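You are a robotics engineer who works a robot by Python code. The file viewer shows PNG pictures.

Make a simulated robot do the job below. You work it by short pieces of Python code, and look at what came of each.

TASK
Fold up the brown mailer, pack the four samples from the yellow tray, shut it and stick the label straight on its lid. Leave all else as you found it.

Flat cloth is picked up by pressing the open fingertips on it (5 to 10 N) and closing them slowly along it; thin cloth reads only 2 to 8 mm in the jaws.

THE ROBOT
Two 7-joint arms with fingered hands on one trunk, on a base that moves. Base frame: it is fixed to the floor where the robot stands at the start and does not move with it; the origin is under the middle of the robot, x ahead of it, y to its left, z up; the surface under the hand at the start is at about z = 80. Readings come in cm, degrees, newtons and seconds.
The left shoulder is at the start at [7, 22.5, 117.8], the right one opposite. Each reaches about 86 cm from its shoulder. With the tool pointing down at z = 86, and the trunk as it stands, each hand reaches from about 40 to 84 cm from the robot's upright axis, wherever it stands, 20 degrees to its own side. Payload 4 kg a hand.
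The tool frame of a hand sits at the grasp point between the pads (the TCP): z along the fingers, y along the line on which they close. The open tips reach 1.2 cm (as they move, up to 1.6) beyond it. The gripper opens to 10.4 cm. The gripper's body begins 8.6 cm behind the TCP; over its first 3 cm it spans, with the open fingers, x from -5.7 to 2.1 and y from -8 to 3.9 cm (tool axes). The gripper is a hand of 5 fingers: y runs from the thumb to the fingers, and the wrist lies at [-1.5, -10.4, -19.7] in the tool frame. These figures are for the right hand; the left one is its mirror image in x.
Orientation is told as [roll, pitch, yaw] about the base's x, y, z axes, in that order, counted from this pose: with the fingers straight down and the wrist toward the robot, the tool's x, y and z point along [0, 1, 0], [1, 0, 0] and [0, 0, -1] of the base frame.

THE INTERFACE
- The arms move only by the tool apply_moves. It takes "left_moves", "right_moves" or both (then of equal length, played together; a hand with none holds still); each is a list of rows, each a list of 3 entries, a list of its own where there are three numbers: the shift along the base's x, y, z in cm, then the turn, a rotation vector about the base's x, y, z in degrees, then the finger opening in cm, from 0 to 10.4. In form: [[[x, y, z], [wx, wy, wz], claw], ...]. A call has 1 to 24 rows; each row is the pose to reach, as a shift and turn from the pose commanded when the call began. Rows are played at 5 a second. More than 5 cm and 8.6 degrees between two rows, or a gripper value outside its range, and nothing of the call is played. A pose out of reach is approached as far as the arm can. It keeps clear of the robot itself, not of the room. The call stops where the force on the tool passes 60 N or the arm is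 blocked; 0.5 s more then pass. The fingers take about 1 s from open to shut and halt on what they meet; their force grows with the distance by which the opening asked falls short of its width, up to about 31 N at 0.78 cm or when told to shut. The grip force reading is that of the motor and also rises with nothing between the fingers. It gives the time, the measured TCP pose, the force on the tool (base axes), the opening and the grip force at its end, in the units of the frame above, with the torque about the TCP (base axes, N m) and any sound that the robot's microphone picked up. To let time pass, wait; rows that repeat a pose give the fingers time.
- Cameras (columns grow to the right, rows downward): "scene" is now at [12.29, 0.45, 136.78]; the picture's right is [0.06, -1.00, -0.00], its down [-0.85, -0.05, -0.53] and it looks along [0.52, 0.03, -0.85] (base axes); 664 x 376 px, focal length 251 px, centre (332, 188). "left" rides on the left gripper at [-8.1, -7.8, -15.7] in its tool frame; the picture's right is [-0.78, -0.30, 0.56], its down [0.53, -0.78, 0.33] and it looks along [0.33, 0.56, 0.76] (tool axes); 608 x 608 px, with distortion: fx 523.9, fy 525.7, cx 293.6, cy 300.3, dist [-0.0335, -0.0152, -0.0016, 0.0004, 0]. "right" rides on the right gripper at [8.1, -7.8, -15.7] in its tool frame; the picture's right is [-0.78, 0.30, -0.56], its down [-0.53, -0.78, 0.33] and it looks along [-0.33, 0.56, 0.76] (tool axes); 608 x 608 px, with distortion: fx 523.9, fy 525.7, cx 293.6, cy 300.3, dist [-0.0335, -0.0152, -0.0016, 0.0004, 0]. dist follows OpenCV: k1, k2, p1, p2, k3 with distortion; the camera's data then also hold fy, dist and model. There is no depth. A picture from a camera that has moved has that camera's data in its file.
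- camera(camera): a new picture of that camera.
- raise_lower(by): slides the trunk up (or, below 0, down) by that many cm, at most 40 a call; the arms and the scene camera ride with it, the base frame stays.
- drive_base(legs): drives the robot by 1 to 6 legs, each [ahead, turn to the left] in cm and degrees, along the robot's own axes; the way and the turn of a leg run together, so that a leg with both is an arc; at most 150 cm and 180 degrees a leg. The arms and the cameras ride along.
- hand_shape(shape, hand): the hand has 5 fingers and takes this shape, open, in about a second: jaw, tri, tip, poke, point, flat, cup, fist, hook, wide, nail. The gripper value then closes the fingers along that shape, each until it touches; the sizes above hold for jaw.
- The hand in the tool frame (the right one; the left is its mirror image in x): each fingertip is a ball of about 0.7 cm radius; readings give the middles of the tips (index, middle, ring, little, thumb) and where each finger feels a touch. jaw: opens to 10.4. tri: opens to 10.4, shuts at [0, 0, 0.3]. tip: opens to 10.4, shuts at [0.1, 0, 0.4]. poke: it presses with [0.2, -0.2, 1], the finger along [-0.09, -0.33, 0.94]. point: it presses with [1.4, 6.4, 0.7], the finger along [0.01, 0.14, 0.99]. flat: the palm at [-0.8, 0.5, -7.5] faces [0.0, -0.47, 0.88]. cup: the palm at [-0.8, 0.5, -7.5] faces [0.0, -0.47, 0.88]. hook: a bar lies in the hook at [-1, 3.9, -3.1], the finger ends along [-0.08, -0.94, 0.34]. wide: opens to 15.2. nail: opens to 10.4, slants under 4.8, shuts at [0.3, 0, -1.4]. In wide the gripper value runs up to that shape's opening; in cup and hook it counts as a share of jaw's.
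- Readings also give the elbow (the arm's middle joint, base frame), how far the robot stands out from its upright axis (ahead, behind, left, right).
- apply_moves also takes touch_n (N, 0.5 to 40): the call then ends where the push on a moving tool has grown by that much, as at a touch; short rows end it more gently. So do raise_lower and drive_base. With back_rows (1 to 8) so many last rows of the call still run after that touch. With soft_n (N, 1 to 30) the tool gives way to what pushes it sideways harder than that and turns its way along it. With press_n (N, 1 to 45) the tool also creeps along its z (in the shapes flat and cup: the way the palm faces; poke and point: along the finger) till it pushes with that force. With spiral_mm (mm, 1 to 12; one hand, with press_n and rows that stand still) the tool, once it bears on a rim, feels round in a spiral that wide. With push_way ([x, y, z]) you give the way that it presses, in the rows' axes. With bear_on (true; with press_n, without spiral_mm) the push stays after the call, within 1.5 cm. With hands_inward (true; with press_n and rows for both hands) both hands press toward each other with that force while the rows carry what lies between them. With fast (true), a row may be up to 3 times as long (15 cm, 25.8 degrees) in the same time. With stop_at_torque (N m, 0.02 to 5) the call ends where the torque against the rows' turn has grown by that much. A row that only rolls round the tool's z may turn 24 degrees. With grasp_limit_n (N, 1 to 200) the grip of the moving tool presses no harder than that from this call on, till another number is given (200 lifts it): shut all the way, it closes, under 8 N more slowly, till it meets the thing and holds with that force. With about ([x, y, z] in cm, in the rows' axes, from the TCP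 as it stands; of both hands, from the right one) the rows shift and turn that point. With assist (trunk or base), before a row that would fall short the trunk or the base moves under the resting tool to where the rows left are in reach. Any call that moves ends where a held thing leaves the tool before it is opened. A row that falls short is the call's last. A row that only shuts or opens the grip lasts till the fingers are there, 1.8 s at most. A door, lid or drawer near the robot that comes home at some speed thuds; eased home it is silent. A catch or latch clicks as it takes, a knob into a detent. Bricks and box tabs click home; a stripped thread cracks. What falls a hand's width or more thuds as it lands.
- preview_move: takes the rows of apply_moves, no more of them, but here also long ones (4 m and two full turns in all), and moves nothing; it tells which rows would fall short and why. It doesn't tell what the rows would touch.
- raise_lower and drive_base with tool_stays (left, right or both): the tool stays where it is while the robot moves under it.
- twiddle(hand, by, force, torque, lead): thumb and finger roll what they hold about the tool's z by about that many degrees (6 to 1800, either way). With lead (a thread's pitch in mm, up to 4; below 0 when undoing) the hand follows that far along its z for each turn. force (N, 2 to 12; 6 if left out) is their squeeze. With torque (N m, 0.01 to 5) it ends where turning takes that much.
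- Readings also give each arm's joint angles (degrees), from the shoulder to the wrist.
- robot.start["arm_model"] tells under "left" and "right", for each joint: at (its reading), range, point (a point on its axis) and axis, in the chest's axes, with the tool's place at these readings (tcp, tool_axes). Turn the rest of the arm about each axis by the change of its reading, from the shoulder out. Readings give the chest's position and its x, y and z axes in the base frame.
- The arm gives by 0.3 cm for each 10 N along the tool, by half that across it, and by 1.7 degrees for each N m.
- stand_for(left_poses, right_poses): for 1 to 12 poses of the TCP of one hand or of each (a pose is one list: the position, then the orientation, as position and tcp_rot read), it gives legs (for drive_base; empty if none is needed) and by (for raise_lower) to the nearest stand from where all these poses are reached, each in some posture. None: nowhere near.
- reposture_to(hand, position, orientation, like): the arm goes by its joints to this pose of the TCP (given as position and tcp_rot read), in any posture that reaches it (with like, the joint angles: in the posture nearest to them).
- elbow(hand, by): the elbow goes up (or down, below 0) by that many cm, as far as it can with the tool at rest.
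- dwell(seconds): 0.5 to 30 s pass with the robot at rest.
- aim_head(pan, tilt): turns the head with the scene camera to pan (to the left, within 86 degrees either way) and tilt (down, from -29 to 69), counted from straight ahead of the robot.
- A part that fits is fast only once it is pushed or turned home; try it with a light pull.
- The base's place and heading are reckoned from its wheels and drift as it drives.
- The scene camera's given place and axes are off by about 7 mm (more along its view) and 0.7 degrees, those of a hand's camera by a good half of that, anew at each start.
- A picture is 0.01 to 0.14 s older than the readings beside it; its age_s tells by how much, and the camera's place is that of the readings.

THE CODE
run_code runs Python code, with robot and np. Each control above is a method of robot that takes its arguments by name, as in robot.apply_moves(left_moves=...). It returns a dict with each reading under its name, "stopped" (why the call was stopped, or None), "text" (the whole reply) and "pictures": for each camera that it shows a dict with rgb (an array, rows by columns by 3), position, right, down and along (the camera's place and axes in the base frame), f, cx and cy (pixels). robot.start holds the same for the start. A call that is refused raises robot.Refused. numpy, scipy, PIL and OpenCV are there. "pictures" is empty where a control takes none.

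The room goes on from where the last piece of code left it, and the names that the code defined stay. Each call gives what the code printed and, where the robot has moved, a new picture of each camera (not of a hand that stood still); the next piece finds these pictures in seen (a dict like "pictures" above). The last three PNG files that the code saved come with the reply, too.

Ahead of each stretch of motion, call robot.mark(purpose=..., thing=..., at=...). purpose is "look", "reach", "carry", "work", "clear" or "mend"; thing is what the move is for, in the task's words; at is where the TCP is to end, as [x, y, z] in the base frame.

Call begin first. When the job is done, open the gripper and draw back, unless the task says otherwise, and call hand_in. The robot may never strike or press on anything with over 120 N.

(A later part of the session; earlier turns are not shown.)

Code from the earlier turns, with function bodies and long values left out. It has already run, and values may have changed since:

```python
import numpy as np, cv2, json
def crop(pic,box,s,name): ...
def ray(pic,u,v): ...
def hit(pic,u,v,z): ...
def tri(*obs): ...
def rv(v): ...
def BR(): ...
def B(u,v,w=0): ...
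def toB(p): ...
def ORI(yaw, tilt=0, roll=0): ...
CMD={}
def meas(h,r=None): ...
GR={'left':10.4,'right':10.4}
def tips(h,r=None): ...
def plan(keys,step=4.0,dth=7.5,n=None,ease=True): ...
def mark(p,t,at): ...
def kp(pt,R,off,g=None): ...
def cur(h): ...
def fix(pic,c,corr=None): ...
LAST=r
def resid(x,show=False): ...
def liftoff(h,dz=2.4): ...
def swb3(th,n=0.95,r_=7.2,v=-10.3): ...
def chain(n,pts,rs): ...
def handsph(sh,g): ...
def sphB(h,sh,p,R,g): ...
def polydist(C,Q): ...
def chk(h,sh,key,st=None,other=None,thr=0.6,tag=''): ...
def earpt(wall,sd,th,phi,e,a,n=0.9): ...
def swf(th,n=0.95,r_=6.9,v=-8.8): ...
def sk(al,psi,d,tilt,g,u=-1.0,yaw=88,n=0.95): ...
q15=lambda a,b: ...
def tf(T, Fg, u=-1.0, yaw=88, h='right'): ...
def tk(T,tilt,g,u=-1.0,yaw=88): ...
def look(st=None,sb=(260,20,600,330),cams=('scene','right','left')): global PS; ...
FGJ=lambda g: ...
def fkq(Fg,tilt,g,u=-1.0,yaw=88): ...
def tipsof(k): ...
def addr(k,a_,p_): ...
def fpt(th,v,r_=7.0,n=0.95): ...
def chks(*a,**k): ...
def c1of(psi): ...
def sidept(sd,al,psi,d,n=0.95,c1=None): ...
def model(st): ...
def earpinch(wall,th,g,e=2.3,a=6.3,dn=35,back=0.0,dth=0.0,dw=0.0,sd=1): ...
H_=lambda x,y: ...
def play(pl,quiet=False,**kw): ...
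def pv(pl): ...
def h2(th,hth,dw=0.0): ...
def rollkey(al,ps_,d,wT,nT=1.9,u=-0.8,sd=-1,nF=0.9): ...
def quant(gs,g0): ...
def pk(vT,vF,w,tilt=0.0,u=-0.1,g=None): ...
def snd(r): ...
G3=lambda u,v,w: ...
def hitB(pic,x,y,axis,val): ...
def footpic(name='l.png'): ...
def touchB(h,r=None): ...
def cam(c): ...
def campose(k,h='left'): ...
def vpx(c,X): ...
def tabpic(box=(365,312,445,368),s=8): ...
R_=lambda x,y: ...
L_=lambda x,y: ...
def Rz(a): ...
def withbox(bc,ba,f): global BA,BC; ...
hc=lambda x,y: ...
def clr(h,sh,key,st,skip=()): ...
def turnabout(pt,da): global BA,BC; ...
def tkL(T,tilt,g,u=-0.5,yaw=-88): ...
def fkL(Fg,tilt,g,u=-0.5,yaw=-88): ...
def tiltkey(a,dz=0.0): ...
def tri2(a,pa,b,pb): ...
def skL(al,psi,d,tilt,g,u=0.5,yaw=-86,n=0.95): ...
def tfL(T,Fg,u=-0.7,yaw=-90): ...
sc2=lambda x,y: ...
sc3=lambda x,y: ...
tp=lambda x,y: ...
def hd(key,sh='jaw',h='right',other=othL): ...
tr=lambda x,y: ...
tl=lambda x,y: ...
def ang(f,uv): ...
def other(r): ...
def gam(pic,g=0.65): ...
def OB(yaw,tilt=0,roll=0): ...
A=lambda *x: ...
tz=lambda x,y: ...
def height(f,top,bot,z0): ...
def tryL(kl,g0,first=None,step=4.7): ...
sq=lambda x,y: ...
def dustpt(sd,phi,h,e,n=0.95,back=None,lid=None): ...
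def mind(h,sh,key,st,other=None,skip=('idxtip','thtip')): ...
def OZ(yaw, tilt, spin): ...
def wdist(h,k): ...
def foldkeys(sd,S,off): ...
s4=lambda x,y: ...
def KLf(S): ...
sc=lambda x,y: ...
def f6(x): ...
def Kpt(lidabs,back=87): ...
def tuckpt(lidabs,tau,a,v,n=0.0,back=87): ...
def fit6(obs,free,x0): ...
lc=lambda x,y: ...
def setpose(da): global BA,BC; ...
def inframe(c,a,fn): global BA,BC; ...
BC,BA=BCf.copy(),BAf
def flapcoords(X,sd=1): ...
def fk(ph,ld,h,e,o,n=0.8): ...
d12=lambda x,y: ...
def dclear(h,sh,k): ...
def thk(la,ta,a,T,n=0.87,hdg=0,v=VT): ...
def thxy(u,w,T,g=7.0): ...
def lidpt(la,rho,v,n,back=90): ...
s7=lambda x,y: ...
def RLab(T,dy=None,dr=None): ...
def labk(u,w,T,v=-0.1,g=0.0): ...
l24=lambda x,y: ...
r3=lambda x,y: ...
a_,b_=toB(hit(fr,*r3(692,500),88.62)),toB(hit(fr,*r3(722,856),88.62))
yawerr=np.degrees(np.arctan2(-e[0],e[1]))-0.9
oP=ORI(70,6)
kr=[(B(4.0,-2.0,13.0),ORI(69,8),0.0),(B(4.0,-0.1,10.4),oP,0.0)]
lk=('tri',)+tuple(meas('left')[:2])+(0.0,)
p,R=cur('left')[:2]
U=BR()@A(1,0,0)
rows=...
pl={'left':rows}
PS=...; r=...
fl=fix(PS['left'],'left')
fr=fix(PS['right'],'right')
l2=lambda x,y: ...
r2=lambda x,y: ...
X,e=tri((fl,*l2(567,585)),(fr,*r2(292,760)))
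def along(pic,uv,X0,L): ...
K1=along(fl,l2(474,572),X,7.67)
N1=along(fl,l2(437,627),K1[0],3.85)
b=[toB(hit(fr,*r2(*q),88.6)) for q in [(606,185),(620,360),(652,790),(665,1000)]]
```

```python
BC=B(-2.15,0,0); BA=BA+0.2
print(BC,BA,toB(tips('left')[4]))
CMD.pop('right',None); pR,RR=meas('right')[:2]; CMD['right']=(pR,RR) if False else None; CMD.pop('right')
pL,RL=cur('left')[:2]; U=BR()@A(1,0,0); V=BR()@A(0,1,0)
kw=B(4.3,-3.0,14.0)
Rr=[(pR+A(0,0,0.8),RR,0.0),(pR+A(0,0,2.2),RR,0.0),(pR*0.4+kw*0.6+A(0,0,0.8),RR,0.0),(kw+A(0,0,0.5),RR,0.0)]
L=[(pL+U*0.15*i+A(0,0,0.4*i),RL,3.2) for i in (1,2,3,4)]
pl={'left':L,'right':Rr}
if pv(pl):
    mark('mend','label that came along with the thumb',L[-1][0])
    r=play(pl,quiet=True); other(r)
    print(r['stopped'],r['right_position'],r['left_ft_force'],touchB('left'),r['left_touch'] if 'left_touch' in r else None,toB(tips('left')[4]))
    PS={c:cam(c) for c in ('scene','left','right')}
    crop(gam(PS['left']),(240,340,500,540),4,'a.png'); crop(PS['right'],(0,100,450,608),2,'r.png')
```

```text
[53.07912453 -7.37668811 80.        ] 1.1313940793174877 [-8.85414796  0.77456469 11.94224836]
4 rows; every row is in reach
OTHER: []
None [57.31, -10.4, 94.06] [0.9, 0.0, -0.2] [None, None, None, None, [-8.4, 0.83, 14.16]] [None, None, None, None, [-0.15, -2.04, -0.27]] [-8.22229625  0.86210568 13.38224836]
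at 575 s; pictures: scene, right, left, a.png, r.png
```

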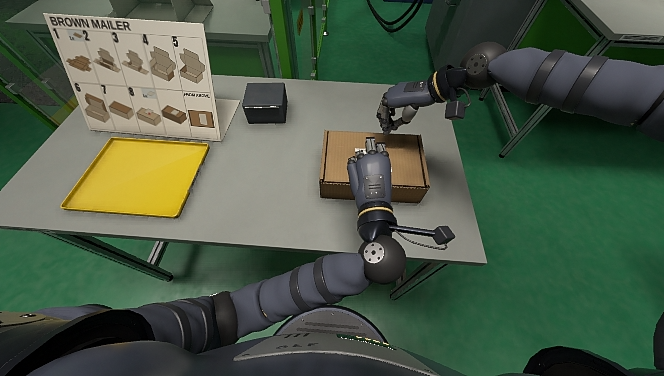

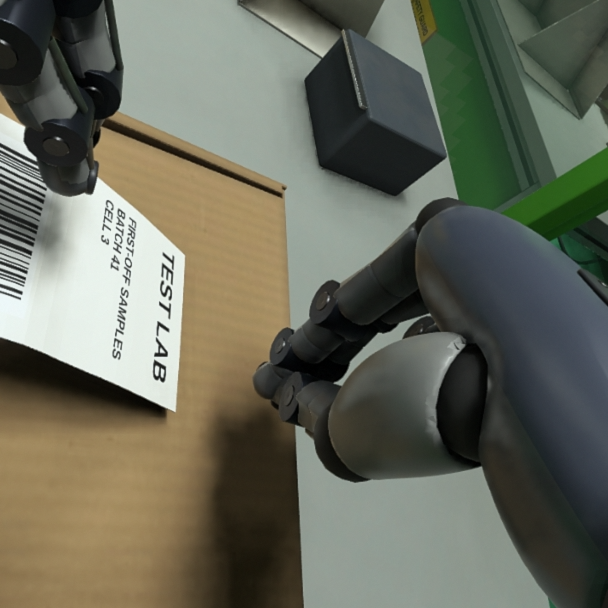

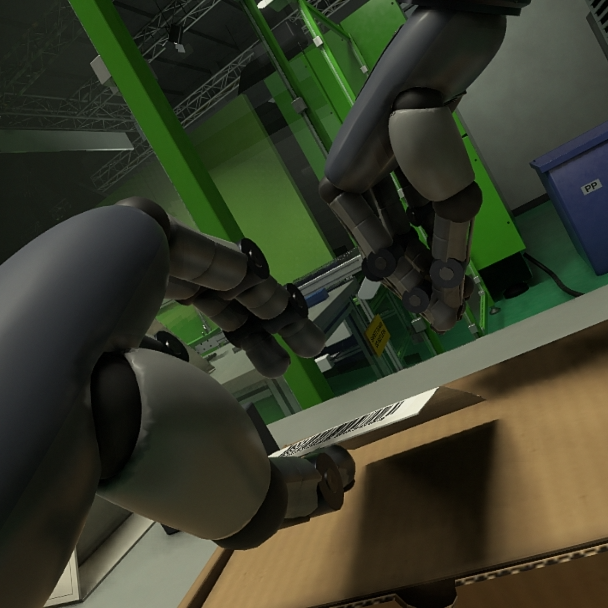

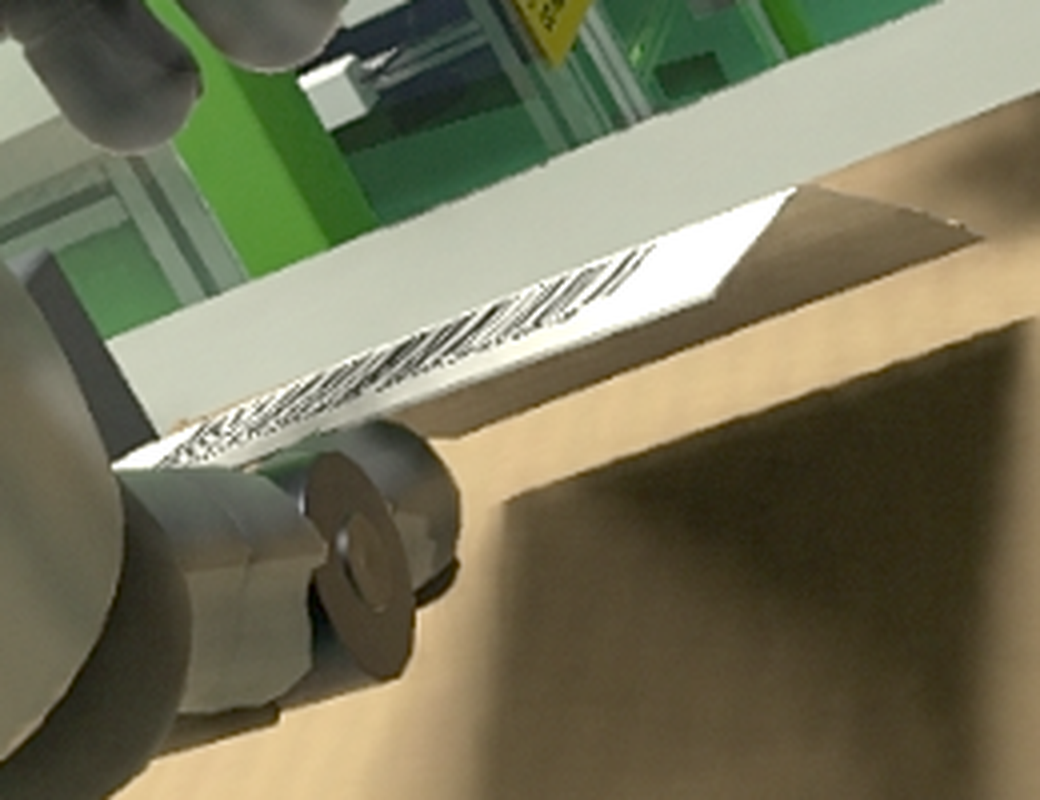

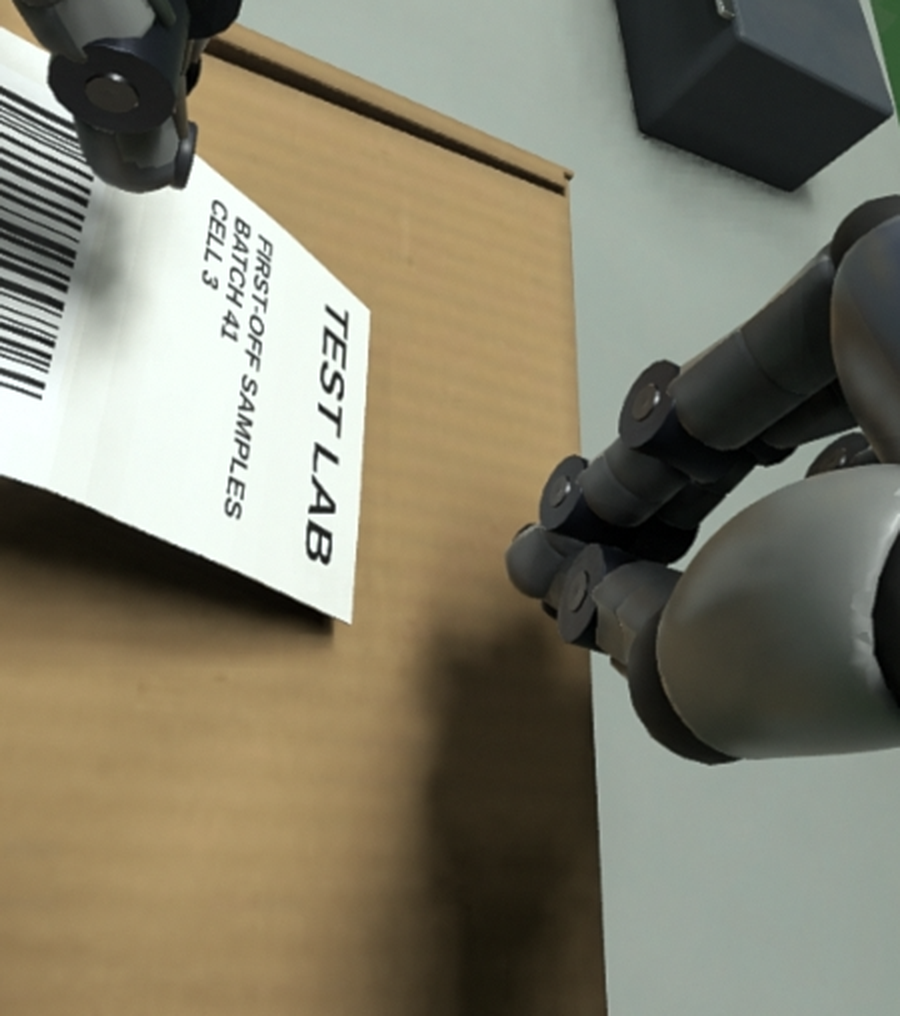

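```python
fl=fix(PS['left'],'left'); fr=fix(PS['right'],'right')
l4=lambda x,y:(240+x/4,340+y/4)
PB={}
for n_,a,b in [('KR',(797,186),(28,484)),('FR',(986,238),(351,623)),('FL',(455,437),(370,312))]:
    X,e=tri((fl,*l4(*a)),(fr,*r2(*b))); PB[n_]=X; print(n_,toB(X).round(2),np.round(e,2))
PB['NR']=along(fl,l4(715,297),PB['KR'],3.85)[0]; print('NR',toB(PB['NR']).round(2),'thumb',toB(tips('left')[4]).round(2))
e=toB(PB['FL'])-toB(PB['FR']); print('w',np.linalg.norm(e).round(2),'yaw',np.degrees(np.arctan2(-e[0],e[1])).round(1),'roll',np.degrees(np.arcsin(e[2]/np.linalg.norm(e))).round(1),'len',np.linalg.norm(PB['FR']-PB['KR']).round(2))
e2=toB(PB['FR'])-toB(PB['NR']); print('side yaw',np.degrees(np.arctan2(e2[1],e2[0])).round(1))
b=[toB(hit(fr,*r2(*q),88.6)) for q in [(570,205),(579,440),(594,740),(606,1000)]]; print('back edge',np.round(b,2)); e=b[0]-b[-1]; print('yaw',np.degrees(np.arctan2(-e[0],e[1])).round(1))
print('left edge',[toB(hit(fr,*r2(*q),88.55)).round(2) for q in [(565,196),(230,55)]])
crop(PS['right'],(0,0,608,608),1.5,'r.png')
```

```text
KR [-5.04 -2.81 13.44] [0.02 0.02]
FR [ 1.91 -2.81  9.37] [0. 0.]
FL [1.92 4.8  9.34] [0.02 0.02]
NR [-8.8  -2.86 14.28] thumb [-8.22  0.86 13.38]
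w 7.61 yaw -0.1 roll -0.2 len 8.06
side yaw 0.3
back edge [[  8.65  11.49   8.6 ]
 [  8.58   3.39   8.6 ]
 [  8.62  -4.55   8.6 ]
 [  8.62 -10.05   8.6 ]]
yaw -0.1
left edge [array([ 8.51, 11.82,  8.55]), array([-2.07, 11.76,  8.55])]
at 575 s; pictures: r.png
```

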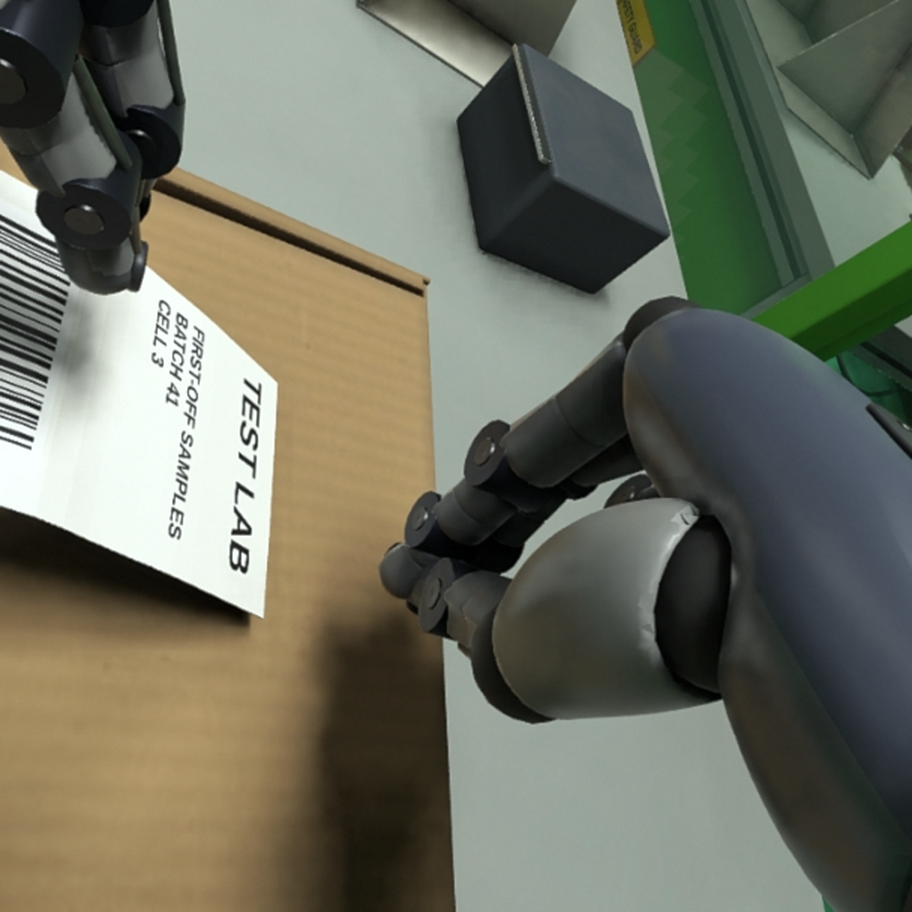

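```python
pc_,Rc_=cur('left')[:2]; pm,Rm=meas('left')[:2]
KO=Rm.T@(B(-4.7,1.0,13.25)-pm); print(KO.round(2),(pc_-pm).round(2))
def RL2(T): return BR()@rv([0,-(T-52),0])@BR().T@Rc_
def kk(u,v,w,T,g=3.2): return kp(B(u,v,w),RL2(T),KO,g)
rows=[kk(-3.9,0.8,13.35,52),kk(-2.3,0.35,13.4,52),kk(-0.9,0.0,13.25,52),kk(-0.35,-0.05,12.75,52),kk(-0.45,-0.05,12.25,50.5),kk(-0.85,-0.05,11.4,47),kk(-1.16,-0.05,10.4,43),kk(-1.33,-0.05,9.45,39),kk(-1.37,-0.05,8.8,35.5)]
rk=('jaw',)+tuple(meas('right')[:2])+(0.0,)
print([(hd(k,'tri','left',rk)[0],mind('left','tri',k,{},skip=())[0]) for k in rows])
pl={'left':rows}
for hdg,ti,ro,u0 in [(80,6,0,2.4),(80,6,6,2.4),(80,6,-6,2.4),(90,6,6,2.4),(90,6,-6,2.4)]:
    k=(B(u0,-0.1,9.65),ORI(hdg,ti,ro),0.0)
    print(hdg,ro,hd(k,'jaw','right',('tri',)+rows[-1]),[toB(k[0]+k[1]@A(*t)).round(2).tolist() for t in LAST['right_fingertips']])
pv(pl)
```

```text
[-0.18 -0.45  3.2 ] [0. 0. 0.]
[(7.1, 4.69), (5.5, 4.79), (4.1, 4.61), (3.6, 4.09), (3.6, 3.69), (3.9, 3.05), (4.0, 2.3), (4.0, 1.58), (4.0, 1.13)]
80 0 (1.4, 'idx', 'midtip') [[1.81, 0.31, 9.26], [3.22, 0.01, 9.36], [5.11, -0.33, 9.72], [6.77, -0.4, 10.92], [2.43, 0.15, 9.6]]
80 6 (1.7, 'idx', 'midtip') [[1.78, 0.32, 9.33], [3.19, 0.02, 9.28], [5.1, -0.33, 9.43], [6.88, -0.42, 10.46], [2.43, 0.15, 9.6]]
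80 -6 (1.0, 'idx', 'midtip') [[1.86, 0.3, 9.19], [3.25, 0.01, 9.45], [5.09, -0.33, 10.0], [6.62, -0.38, 11.37], [2.44, 0.14, 9.59]]
90 6 (1.4, 'idx', 'midtip') [[1.71, 0.2, 9.33], [3.16, 0.15, 9.28], [5.1, 0.14, 9.43], [6.87, 0.36, 10.46], [2.38, 0.15, 9.6]]
90 -6 (0.7, 'idx', 'midtip') [[1.79, 0.2, 9.19], [3.22, 0.15, 9.45], [5.09, 0.14, 10.0], [6.6, 0.36, 11.37], [2.4, 0.15, 9.59]]
9 rows; every row is in reach
at 575 s; pictures: scene
```

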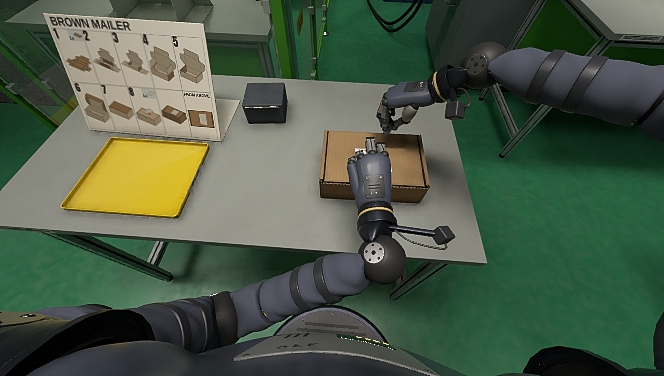

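```python
mark('mend','label, laid on the lid again',rows[-1][0])
r=play(pl,quiet=True); other(r)
print(r['stopped'],r['left_ft_force'],touchB('left'),toB(tips('left')[4]).round(2))
PS={c:cam(c) for c in ('scene','left','right')}
crop(gam(PS['left']),(240,240,560,540),3,'a.png'); crop(PS['right'],(0,100,450,608),2,'r.png')
```

```text
OTHER: []
None [0.3, 0.1, 0.4] [None, None, None, None, [-4.95, -0.36, 10.86]] [-4.9  -0.35  9.93]
at 578 s; pictures: scene, left, a.png, r.png
```

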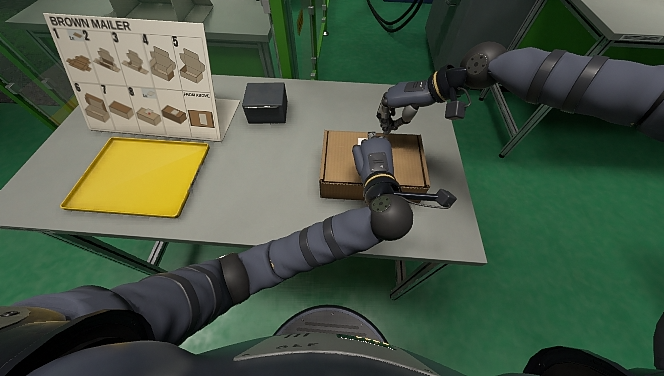

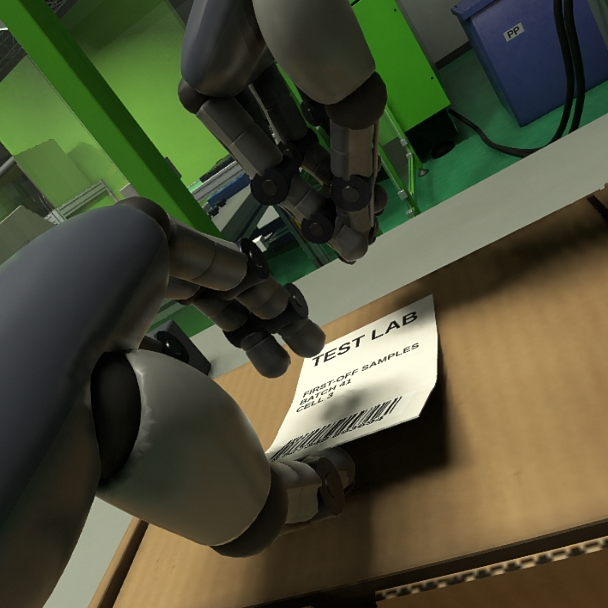

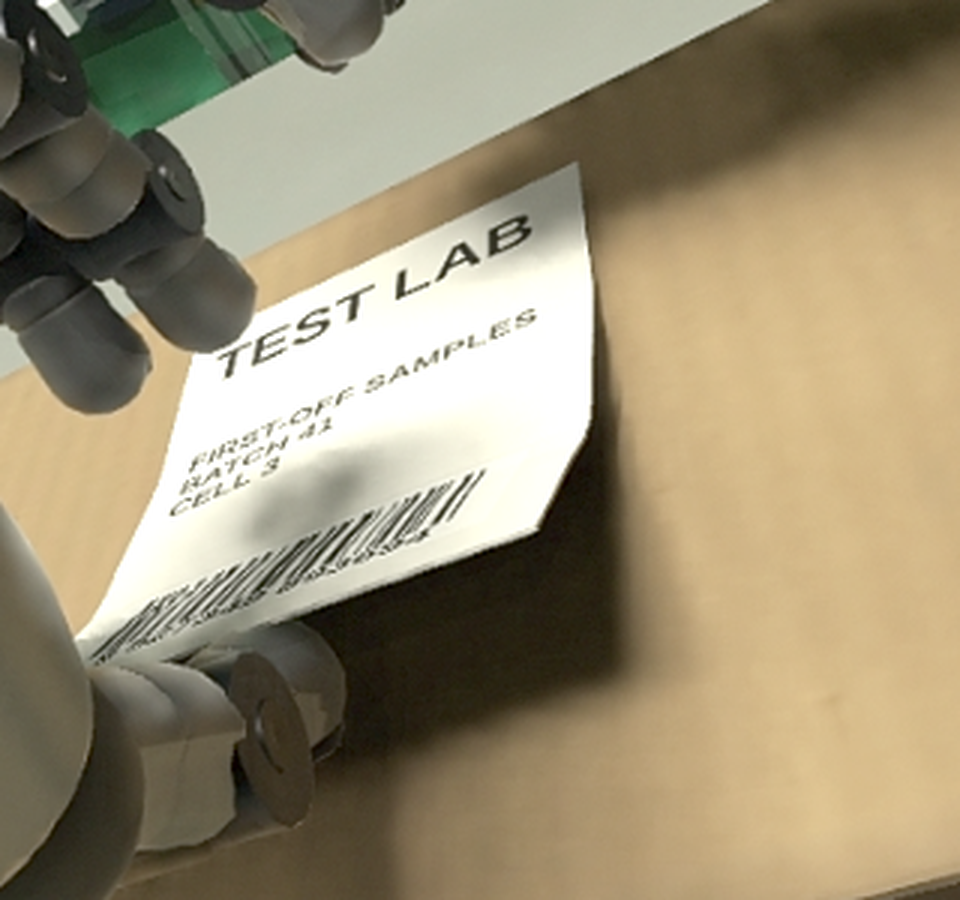

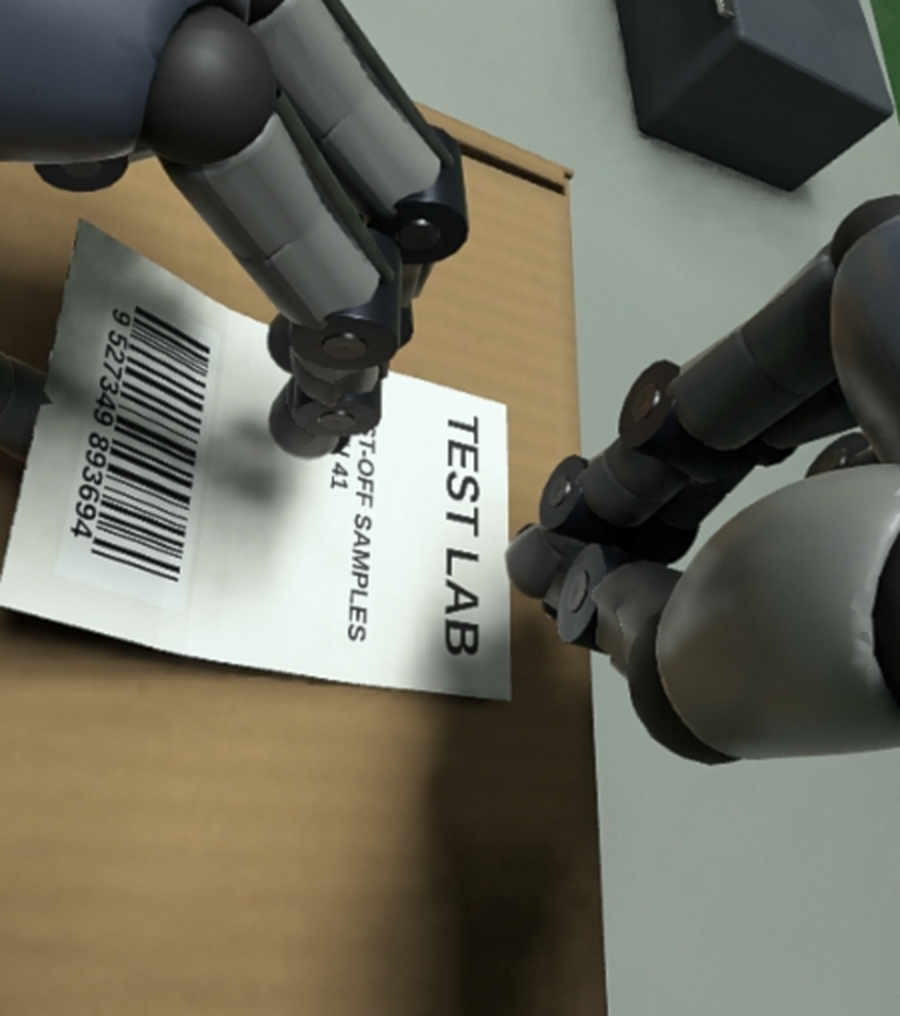

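```python
fr=fix(PS['right'],'right')
a_,b_=toB(hit(fr,*r2(505,405),88.62)),toB(hit(fr,*r2(511,700),88.62)); e=a_-b_
yawerr=np.degrees(np.arctan2(-e[0],e[1]))+0.1
print(a_.round(2),b_.round(2),'width',np.linalg.norm(e).round(2),'yaw err',yawerr.round(1))
oP=ORI(80,6,5)
kr=[(B(3.3,-1.0,12.0),ORI(77,6,3.5),0.0),(B(2.5,-0.2,10.4),oP,0.0)]
pl=plan({'right':kr},step=2.0)
lk=('tri',)+tuple(meas('left')[:2])+(3.2,)
print([hd(k,'jaw','right',lk) for k in pl['right']])
if abs(yawerr)<1.5 and pv(pl):
    mark('work','label, pressed onto the lid',B(2.5,-0.2,9.6))
    r=play(pl,quiet=True); other(r)
    p,R=cur('right')[:2]
    r=play({'right':[(p+A(0,0,-d),R,0.0) for d in (0.35,0.65,0.9,1.1)]},quiet=True,touch_n=8); other(r)
    print(r['stopped'],r['right_ft_force'],toB(meas('right')[0]).round(2))
    CMD.pop('right',None); p,R=meas('right')[:2]
    r=play({'right':[(p,R,0.0)]*5},quiet=True,press_n=26,bear_on=True,push_way=[0,0,-1]); other(r)
    print(r['right_ft_force'],r['right_ft_torque'],toB(tips('right')).round(2),r['left_ft_force'],touchB('left'))
    PS={c:cam(c) for c in ('scene','left','right')}
    crop(gam(PS['left']),(240,240,560,540),3,'a.png'); crop(PS['right'],(0,100,450,608),2,'r.png')
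```

```text
[6.2  3.78 8.62] [ 6.28 -3.85  8.62] width 7.63 yaw err 0.7
[(3.5, 'idxtip', 'idxtip'), (2.7, 'idx', 'idxtip'), (2.1, 'idx', 'idxtip'), (1.8, 'idx', 'midtip')]
4 rows; every row is in reach
OTHER: []
OTHER: []
None [-1.4, -1.4, 5.5] [ 2.52 -0.13  9.66]
OTHER: []
[-3.5, -3.1, 26.8] [-0.04, -0.21, -0.05] [[ 1.89  0.38  9.21]
 [ 3.36  0.04  9.31]
 [ 5.21 -0.28  9.44]
 [ 6.95 -0.38 10.53]
 [ 2.53  0.2   9.5 ]] [0.0, 1.2, -0.2] [None, None, None, None, None]
at 582 s; pictures: scene, right, a.png, r.png
```

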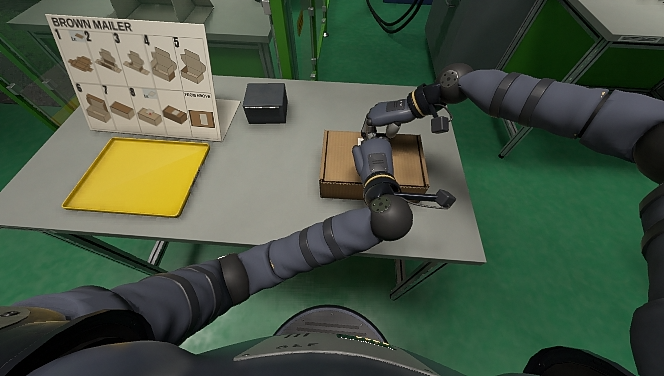

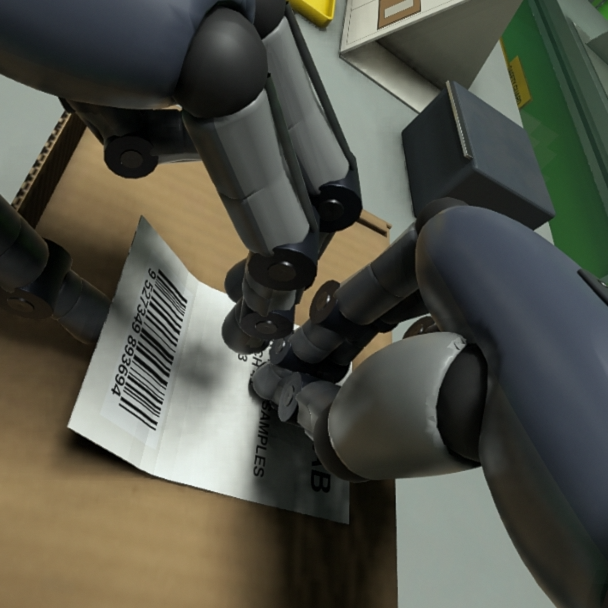

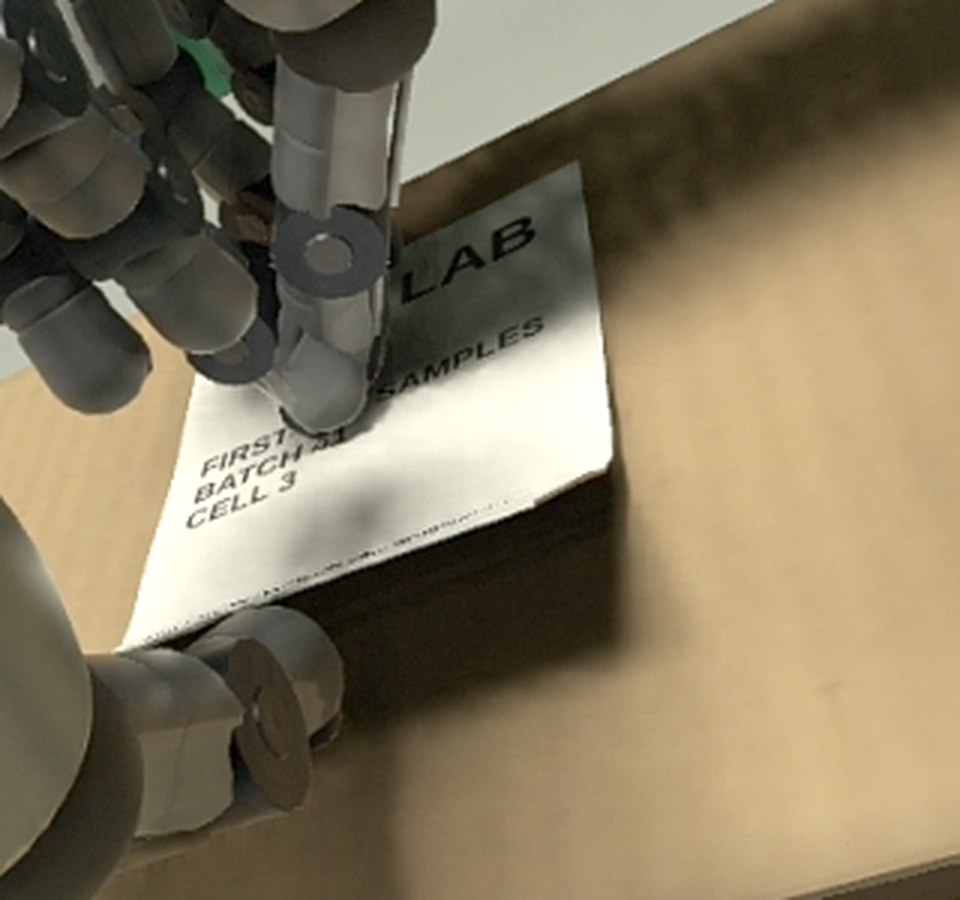

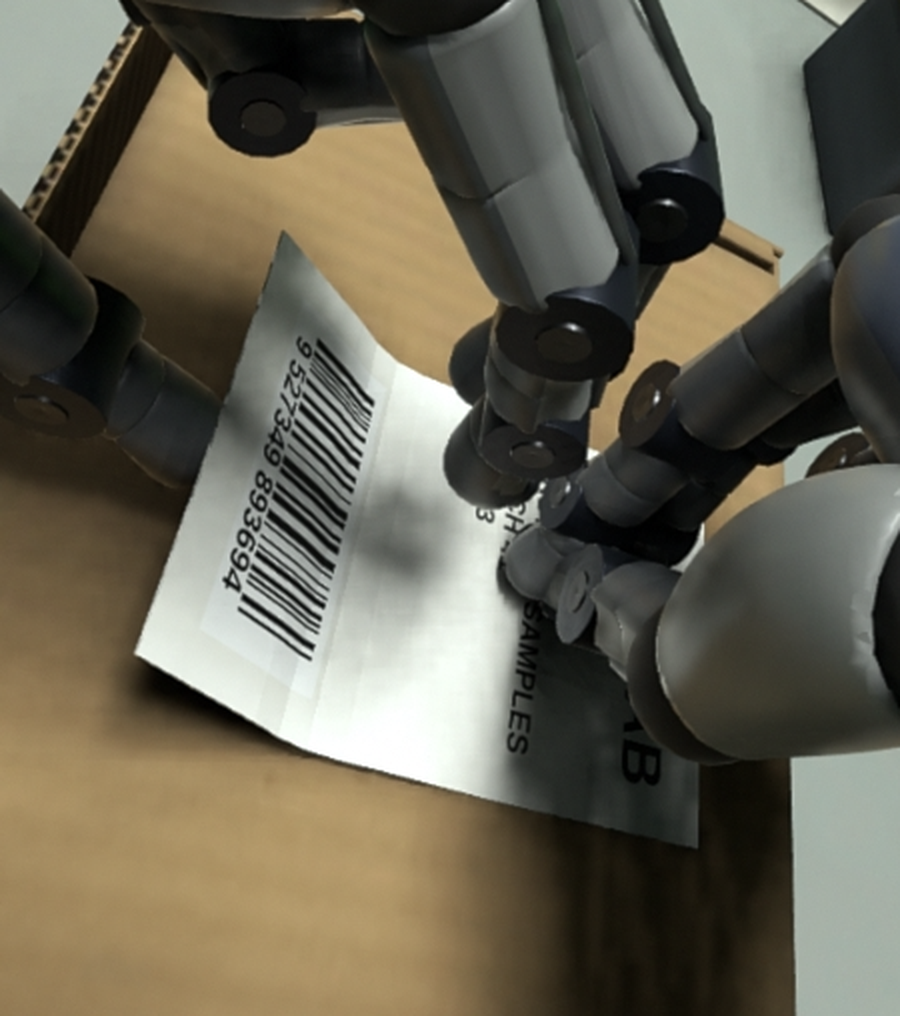

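```python
p,R=cur('left')[:2]; U=BR()@A(1,0,0)
rows=[(p-U*d+A(0,0,z),R,3.2) for d,z in [(0.35,-0.05),(0.75,-0.1),(1.2,-0.1),(1.7,-0.05),(2.3,0.05),(3.0,0.3)]]
mark('clear','label',rows[-1][0])
r=play({'left':rows},quiet=True,touch_n=5); other(r)
print(r['stopped'],r['right_ft_force'],r['left_ft_force'],touchB('left'),toB(tips('left')[4]).round(2))
PS={c:cam(c) for c in ('scene','left','right')}
crop(gam(PS['left']),(240,240,560,540),3,'a.png'); crop(PS['right'],(0,100,450,608),2,'r.png')
```

```text
OTHER: []
None [-3.2, -2.2, 25.7] [0.5, 0.0, -0.1] [None, None, None, None, None] [-7.68 -0.3  10.33]
at 584 s; pictures: scene, left, a.png, r.png
```

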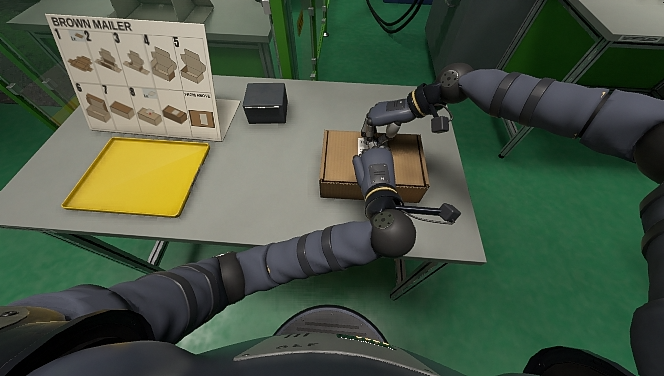

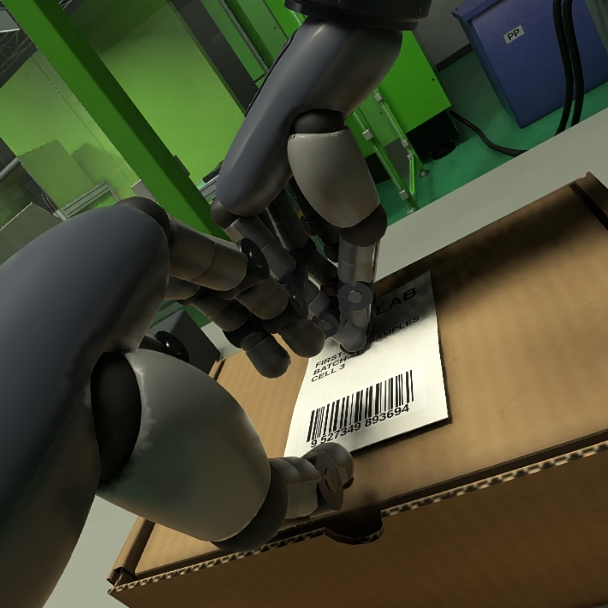

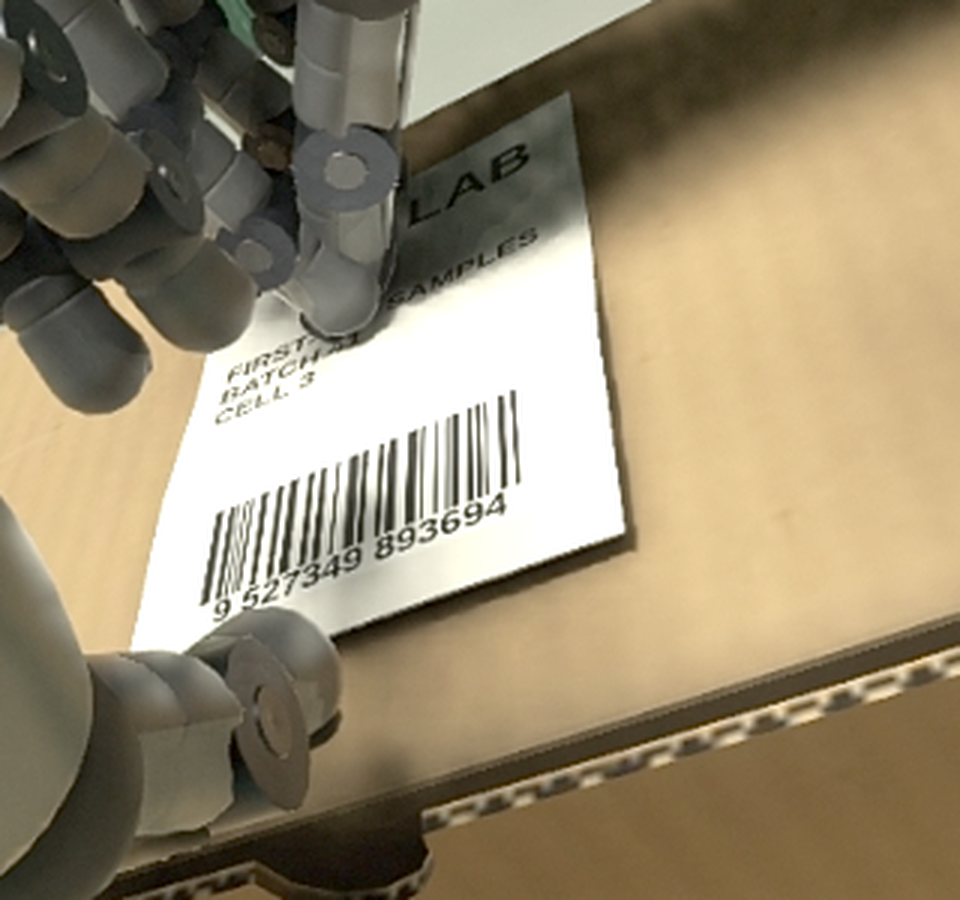

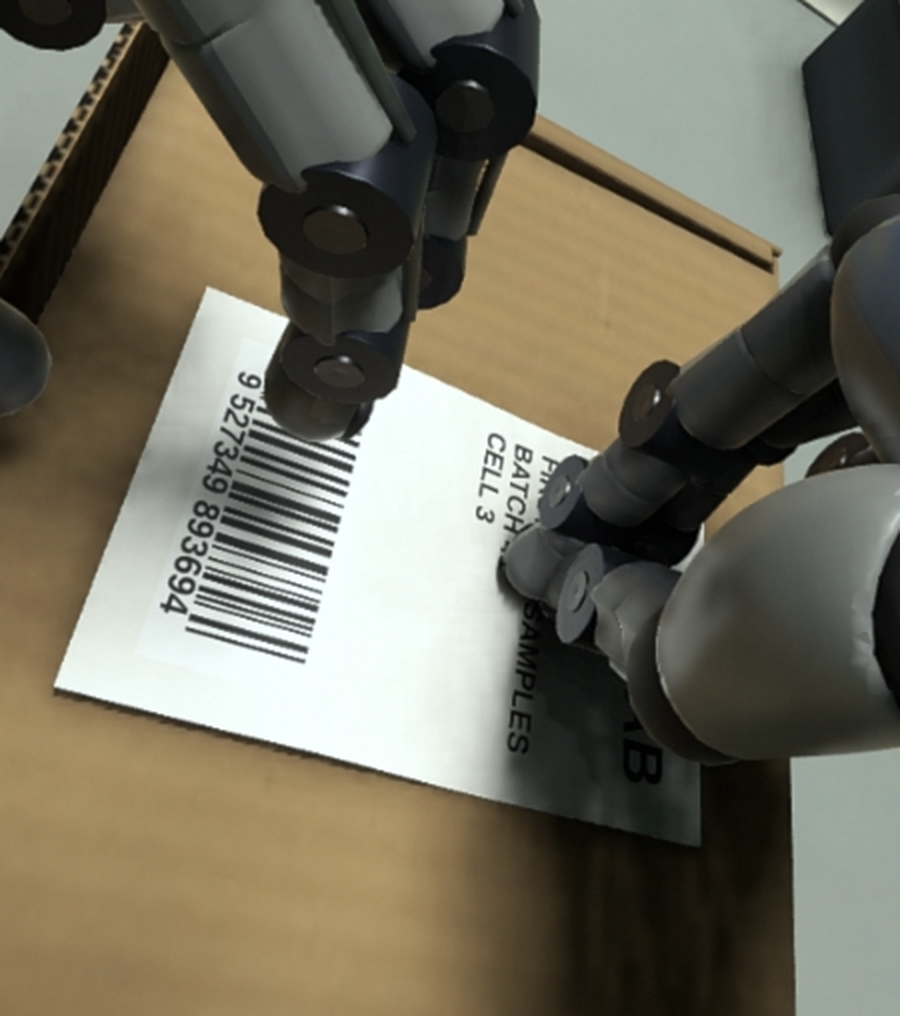

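```python
pL,RL=cur('left')[:2]
CMD.pop('right',None); pR,RR=meas('right')[:2]; print(cur('right')[0],pR)
kl=[(pL-U*1.5+A(0,1.0,3.0),RL,4.5),(A(45,6,99),OB(-15,42),7.0),(A(46,20,102),OB(-25,45),8.0)]
pl=plan({'left':kl},step=4.2)
gs=quant([k[2] for k in pl['left']],GR['left']); pl['left']=[(k[0],k[1],g) for k,g in zip(pl['left'],gs)]
n=len(pl['left']); oP2=ORI(80,6,2)
tgt=B(0.2,-0.2,10.35+0.75)
Rr=[(pR+A(0,0,0.6),RR,0.0),(pR+A(0,0,1.4),RR,0.0),(pR+A(0,0,1.9)-U*0.3,RR,0.0),(pR+A(0,0,2.0)-U*1.1,RR,0.0),(tgt+U*0.4+A(0,0,0.3),oP2,0.0)]
Rr+= [(tgt,oP2,0.0)]*(n-len(Rr)); pl['right']=Rr
print([hd(b,'jaw','right',('tri',)+a)[0] for a,b in zip(pl['left'],Rr)])
if pv(pl):
    mark('work','label, pressed onto the lid',B(0.2,-0.2,9.6))
    r=play(pl,quiet=True); other(r)
    CMD.pop('right',None)
    print(r['stopped'],r['right_ft_force'],toB(meas('right')[0]).round(2))
    PS={c:cam(c) for c in ('scene','left','right')}
    crop(PS['right'],(0,100,450,608),2,'r.png'); crop(PS['scene'],(300,100,450,220),7,'s.png')
```

```text
[55.6501126  -7.28878015 88.78402651] [55.62 -7.37 89.55]
[5.4, 5.6, 5.9, 7.4, 9.8, 13.3, 17.0, 20.7, 22.5]
9 rows; left hand would fall short: row 6, 7, 8, 9 (row 6: joint 4 at its end (1 is at the shoulder); short by 3.7 cm and 3.0 degrees; another posture of the arm reaches the last pose; with assist the robot looks for a place from which the rows are in reach)
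at 584 s; pictures: scene
```

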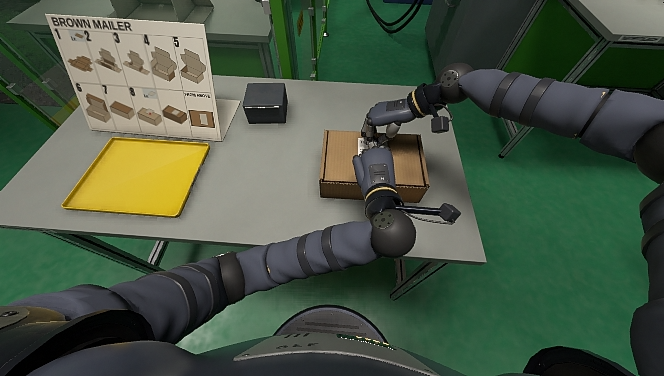

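```python
kl=[(pL-U*0.8+A(0,1.5,3.0),RL,4.5),(A(50,7,96),OB(-18,48),7.0),(A(53,19,95.5),OB(-32,55),8.0)]
pl=plan({'left':kl},step=4.2)
gs=quant([k[2] for k in pl['left']],GR['left']); pl['left']=[(k[0],k[1],g) for k,g in zip(pl['left'],gs)]
n=len(pl['left']); Rr=Rr[:5]+[(tgt,oP2,0.0)]*(n-5); pl['right']=Rr
print([(hd(b,'jaw','right',('tri',)+a)[0],mind('left','tri',a,{},skip=())[0],round(wdist('left',a))) for a,b in zip(pl['left'],Rr)])
if pv(pl):
    mark('work','label, pressed onto the lid',B(0.2,-0.2,9.6))
    r=play(pl,quiet=True); other(r)
    CMD.pop('right',None)
    print(r['stopped'],r['right_ft_force'],toB(meas('right')[0]).round(2))
    PS={c:cam(c) for c in ('scene','left','right')}
    crop(PS['right'],(0,100,450,608),2,'r.png'); crop(PS['scene'],(300,100,450,220),7,'s.png')
```

```text
[(5.0, 2.84, 39), (4.6, 3.93, 35), (4.4, 4.05, 33), (5.4, 4.15, 31), (7.8, 3.63, 30), (11.2, 5.75, 30), (15.0, 9, 32), (18.7, 9, 35), (20.6, 9, 36)]
9 rows; every row is in reach
OTHER: []
None [0.5, -0.7, -0.6] [ 0.12 -0.38 10.28]
at 587 s; pictures: scene, right, left, r.png, s.png
```

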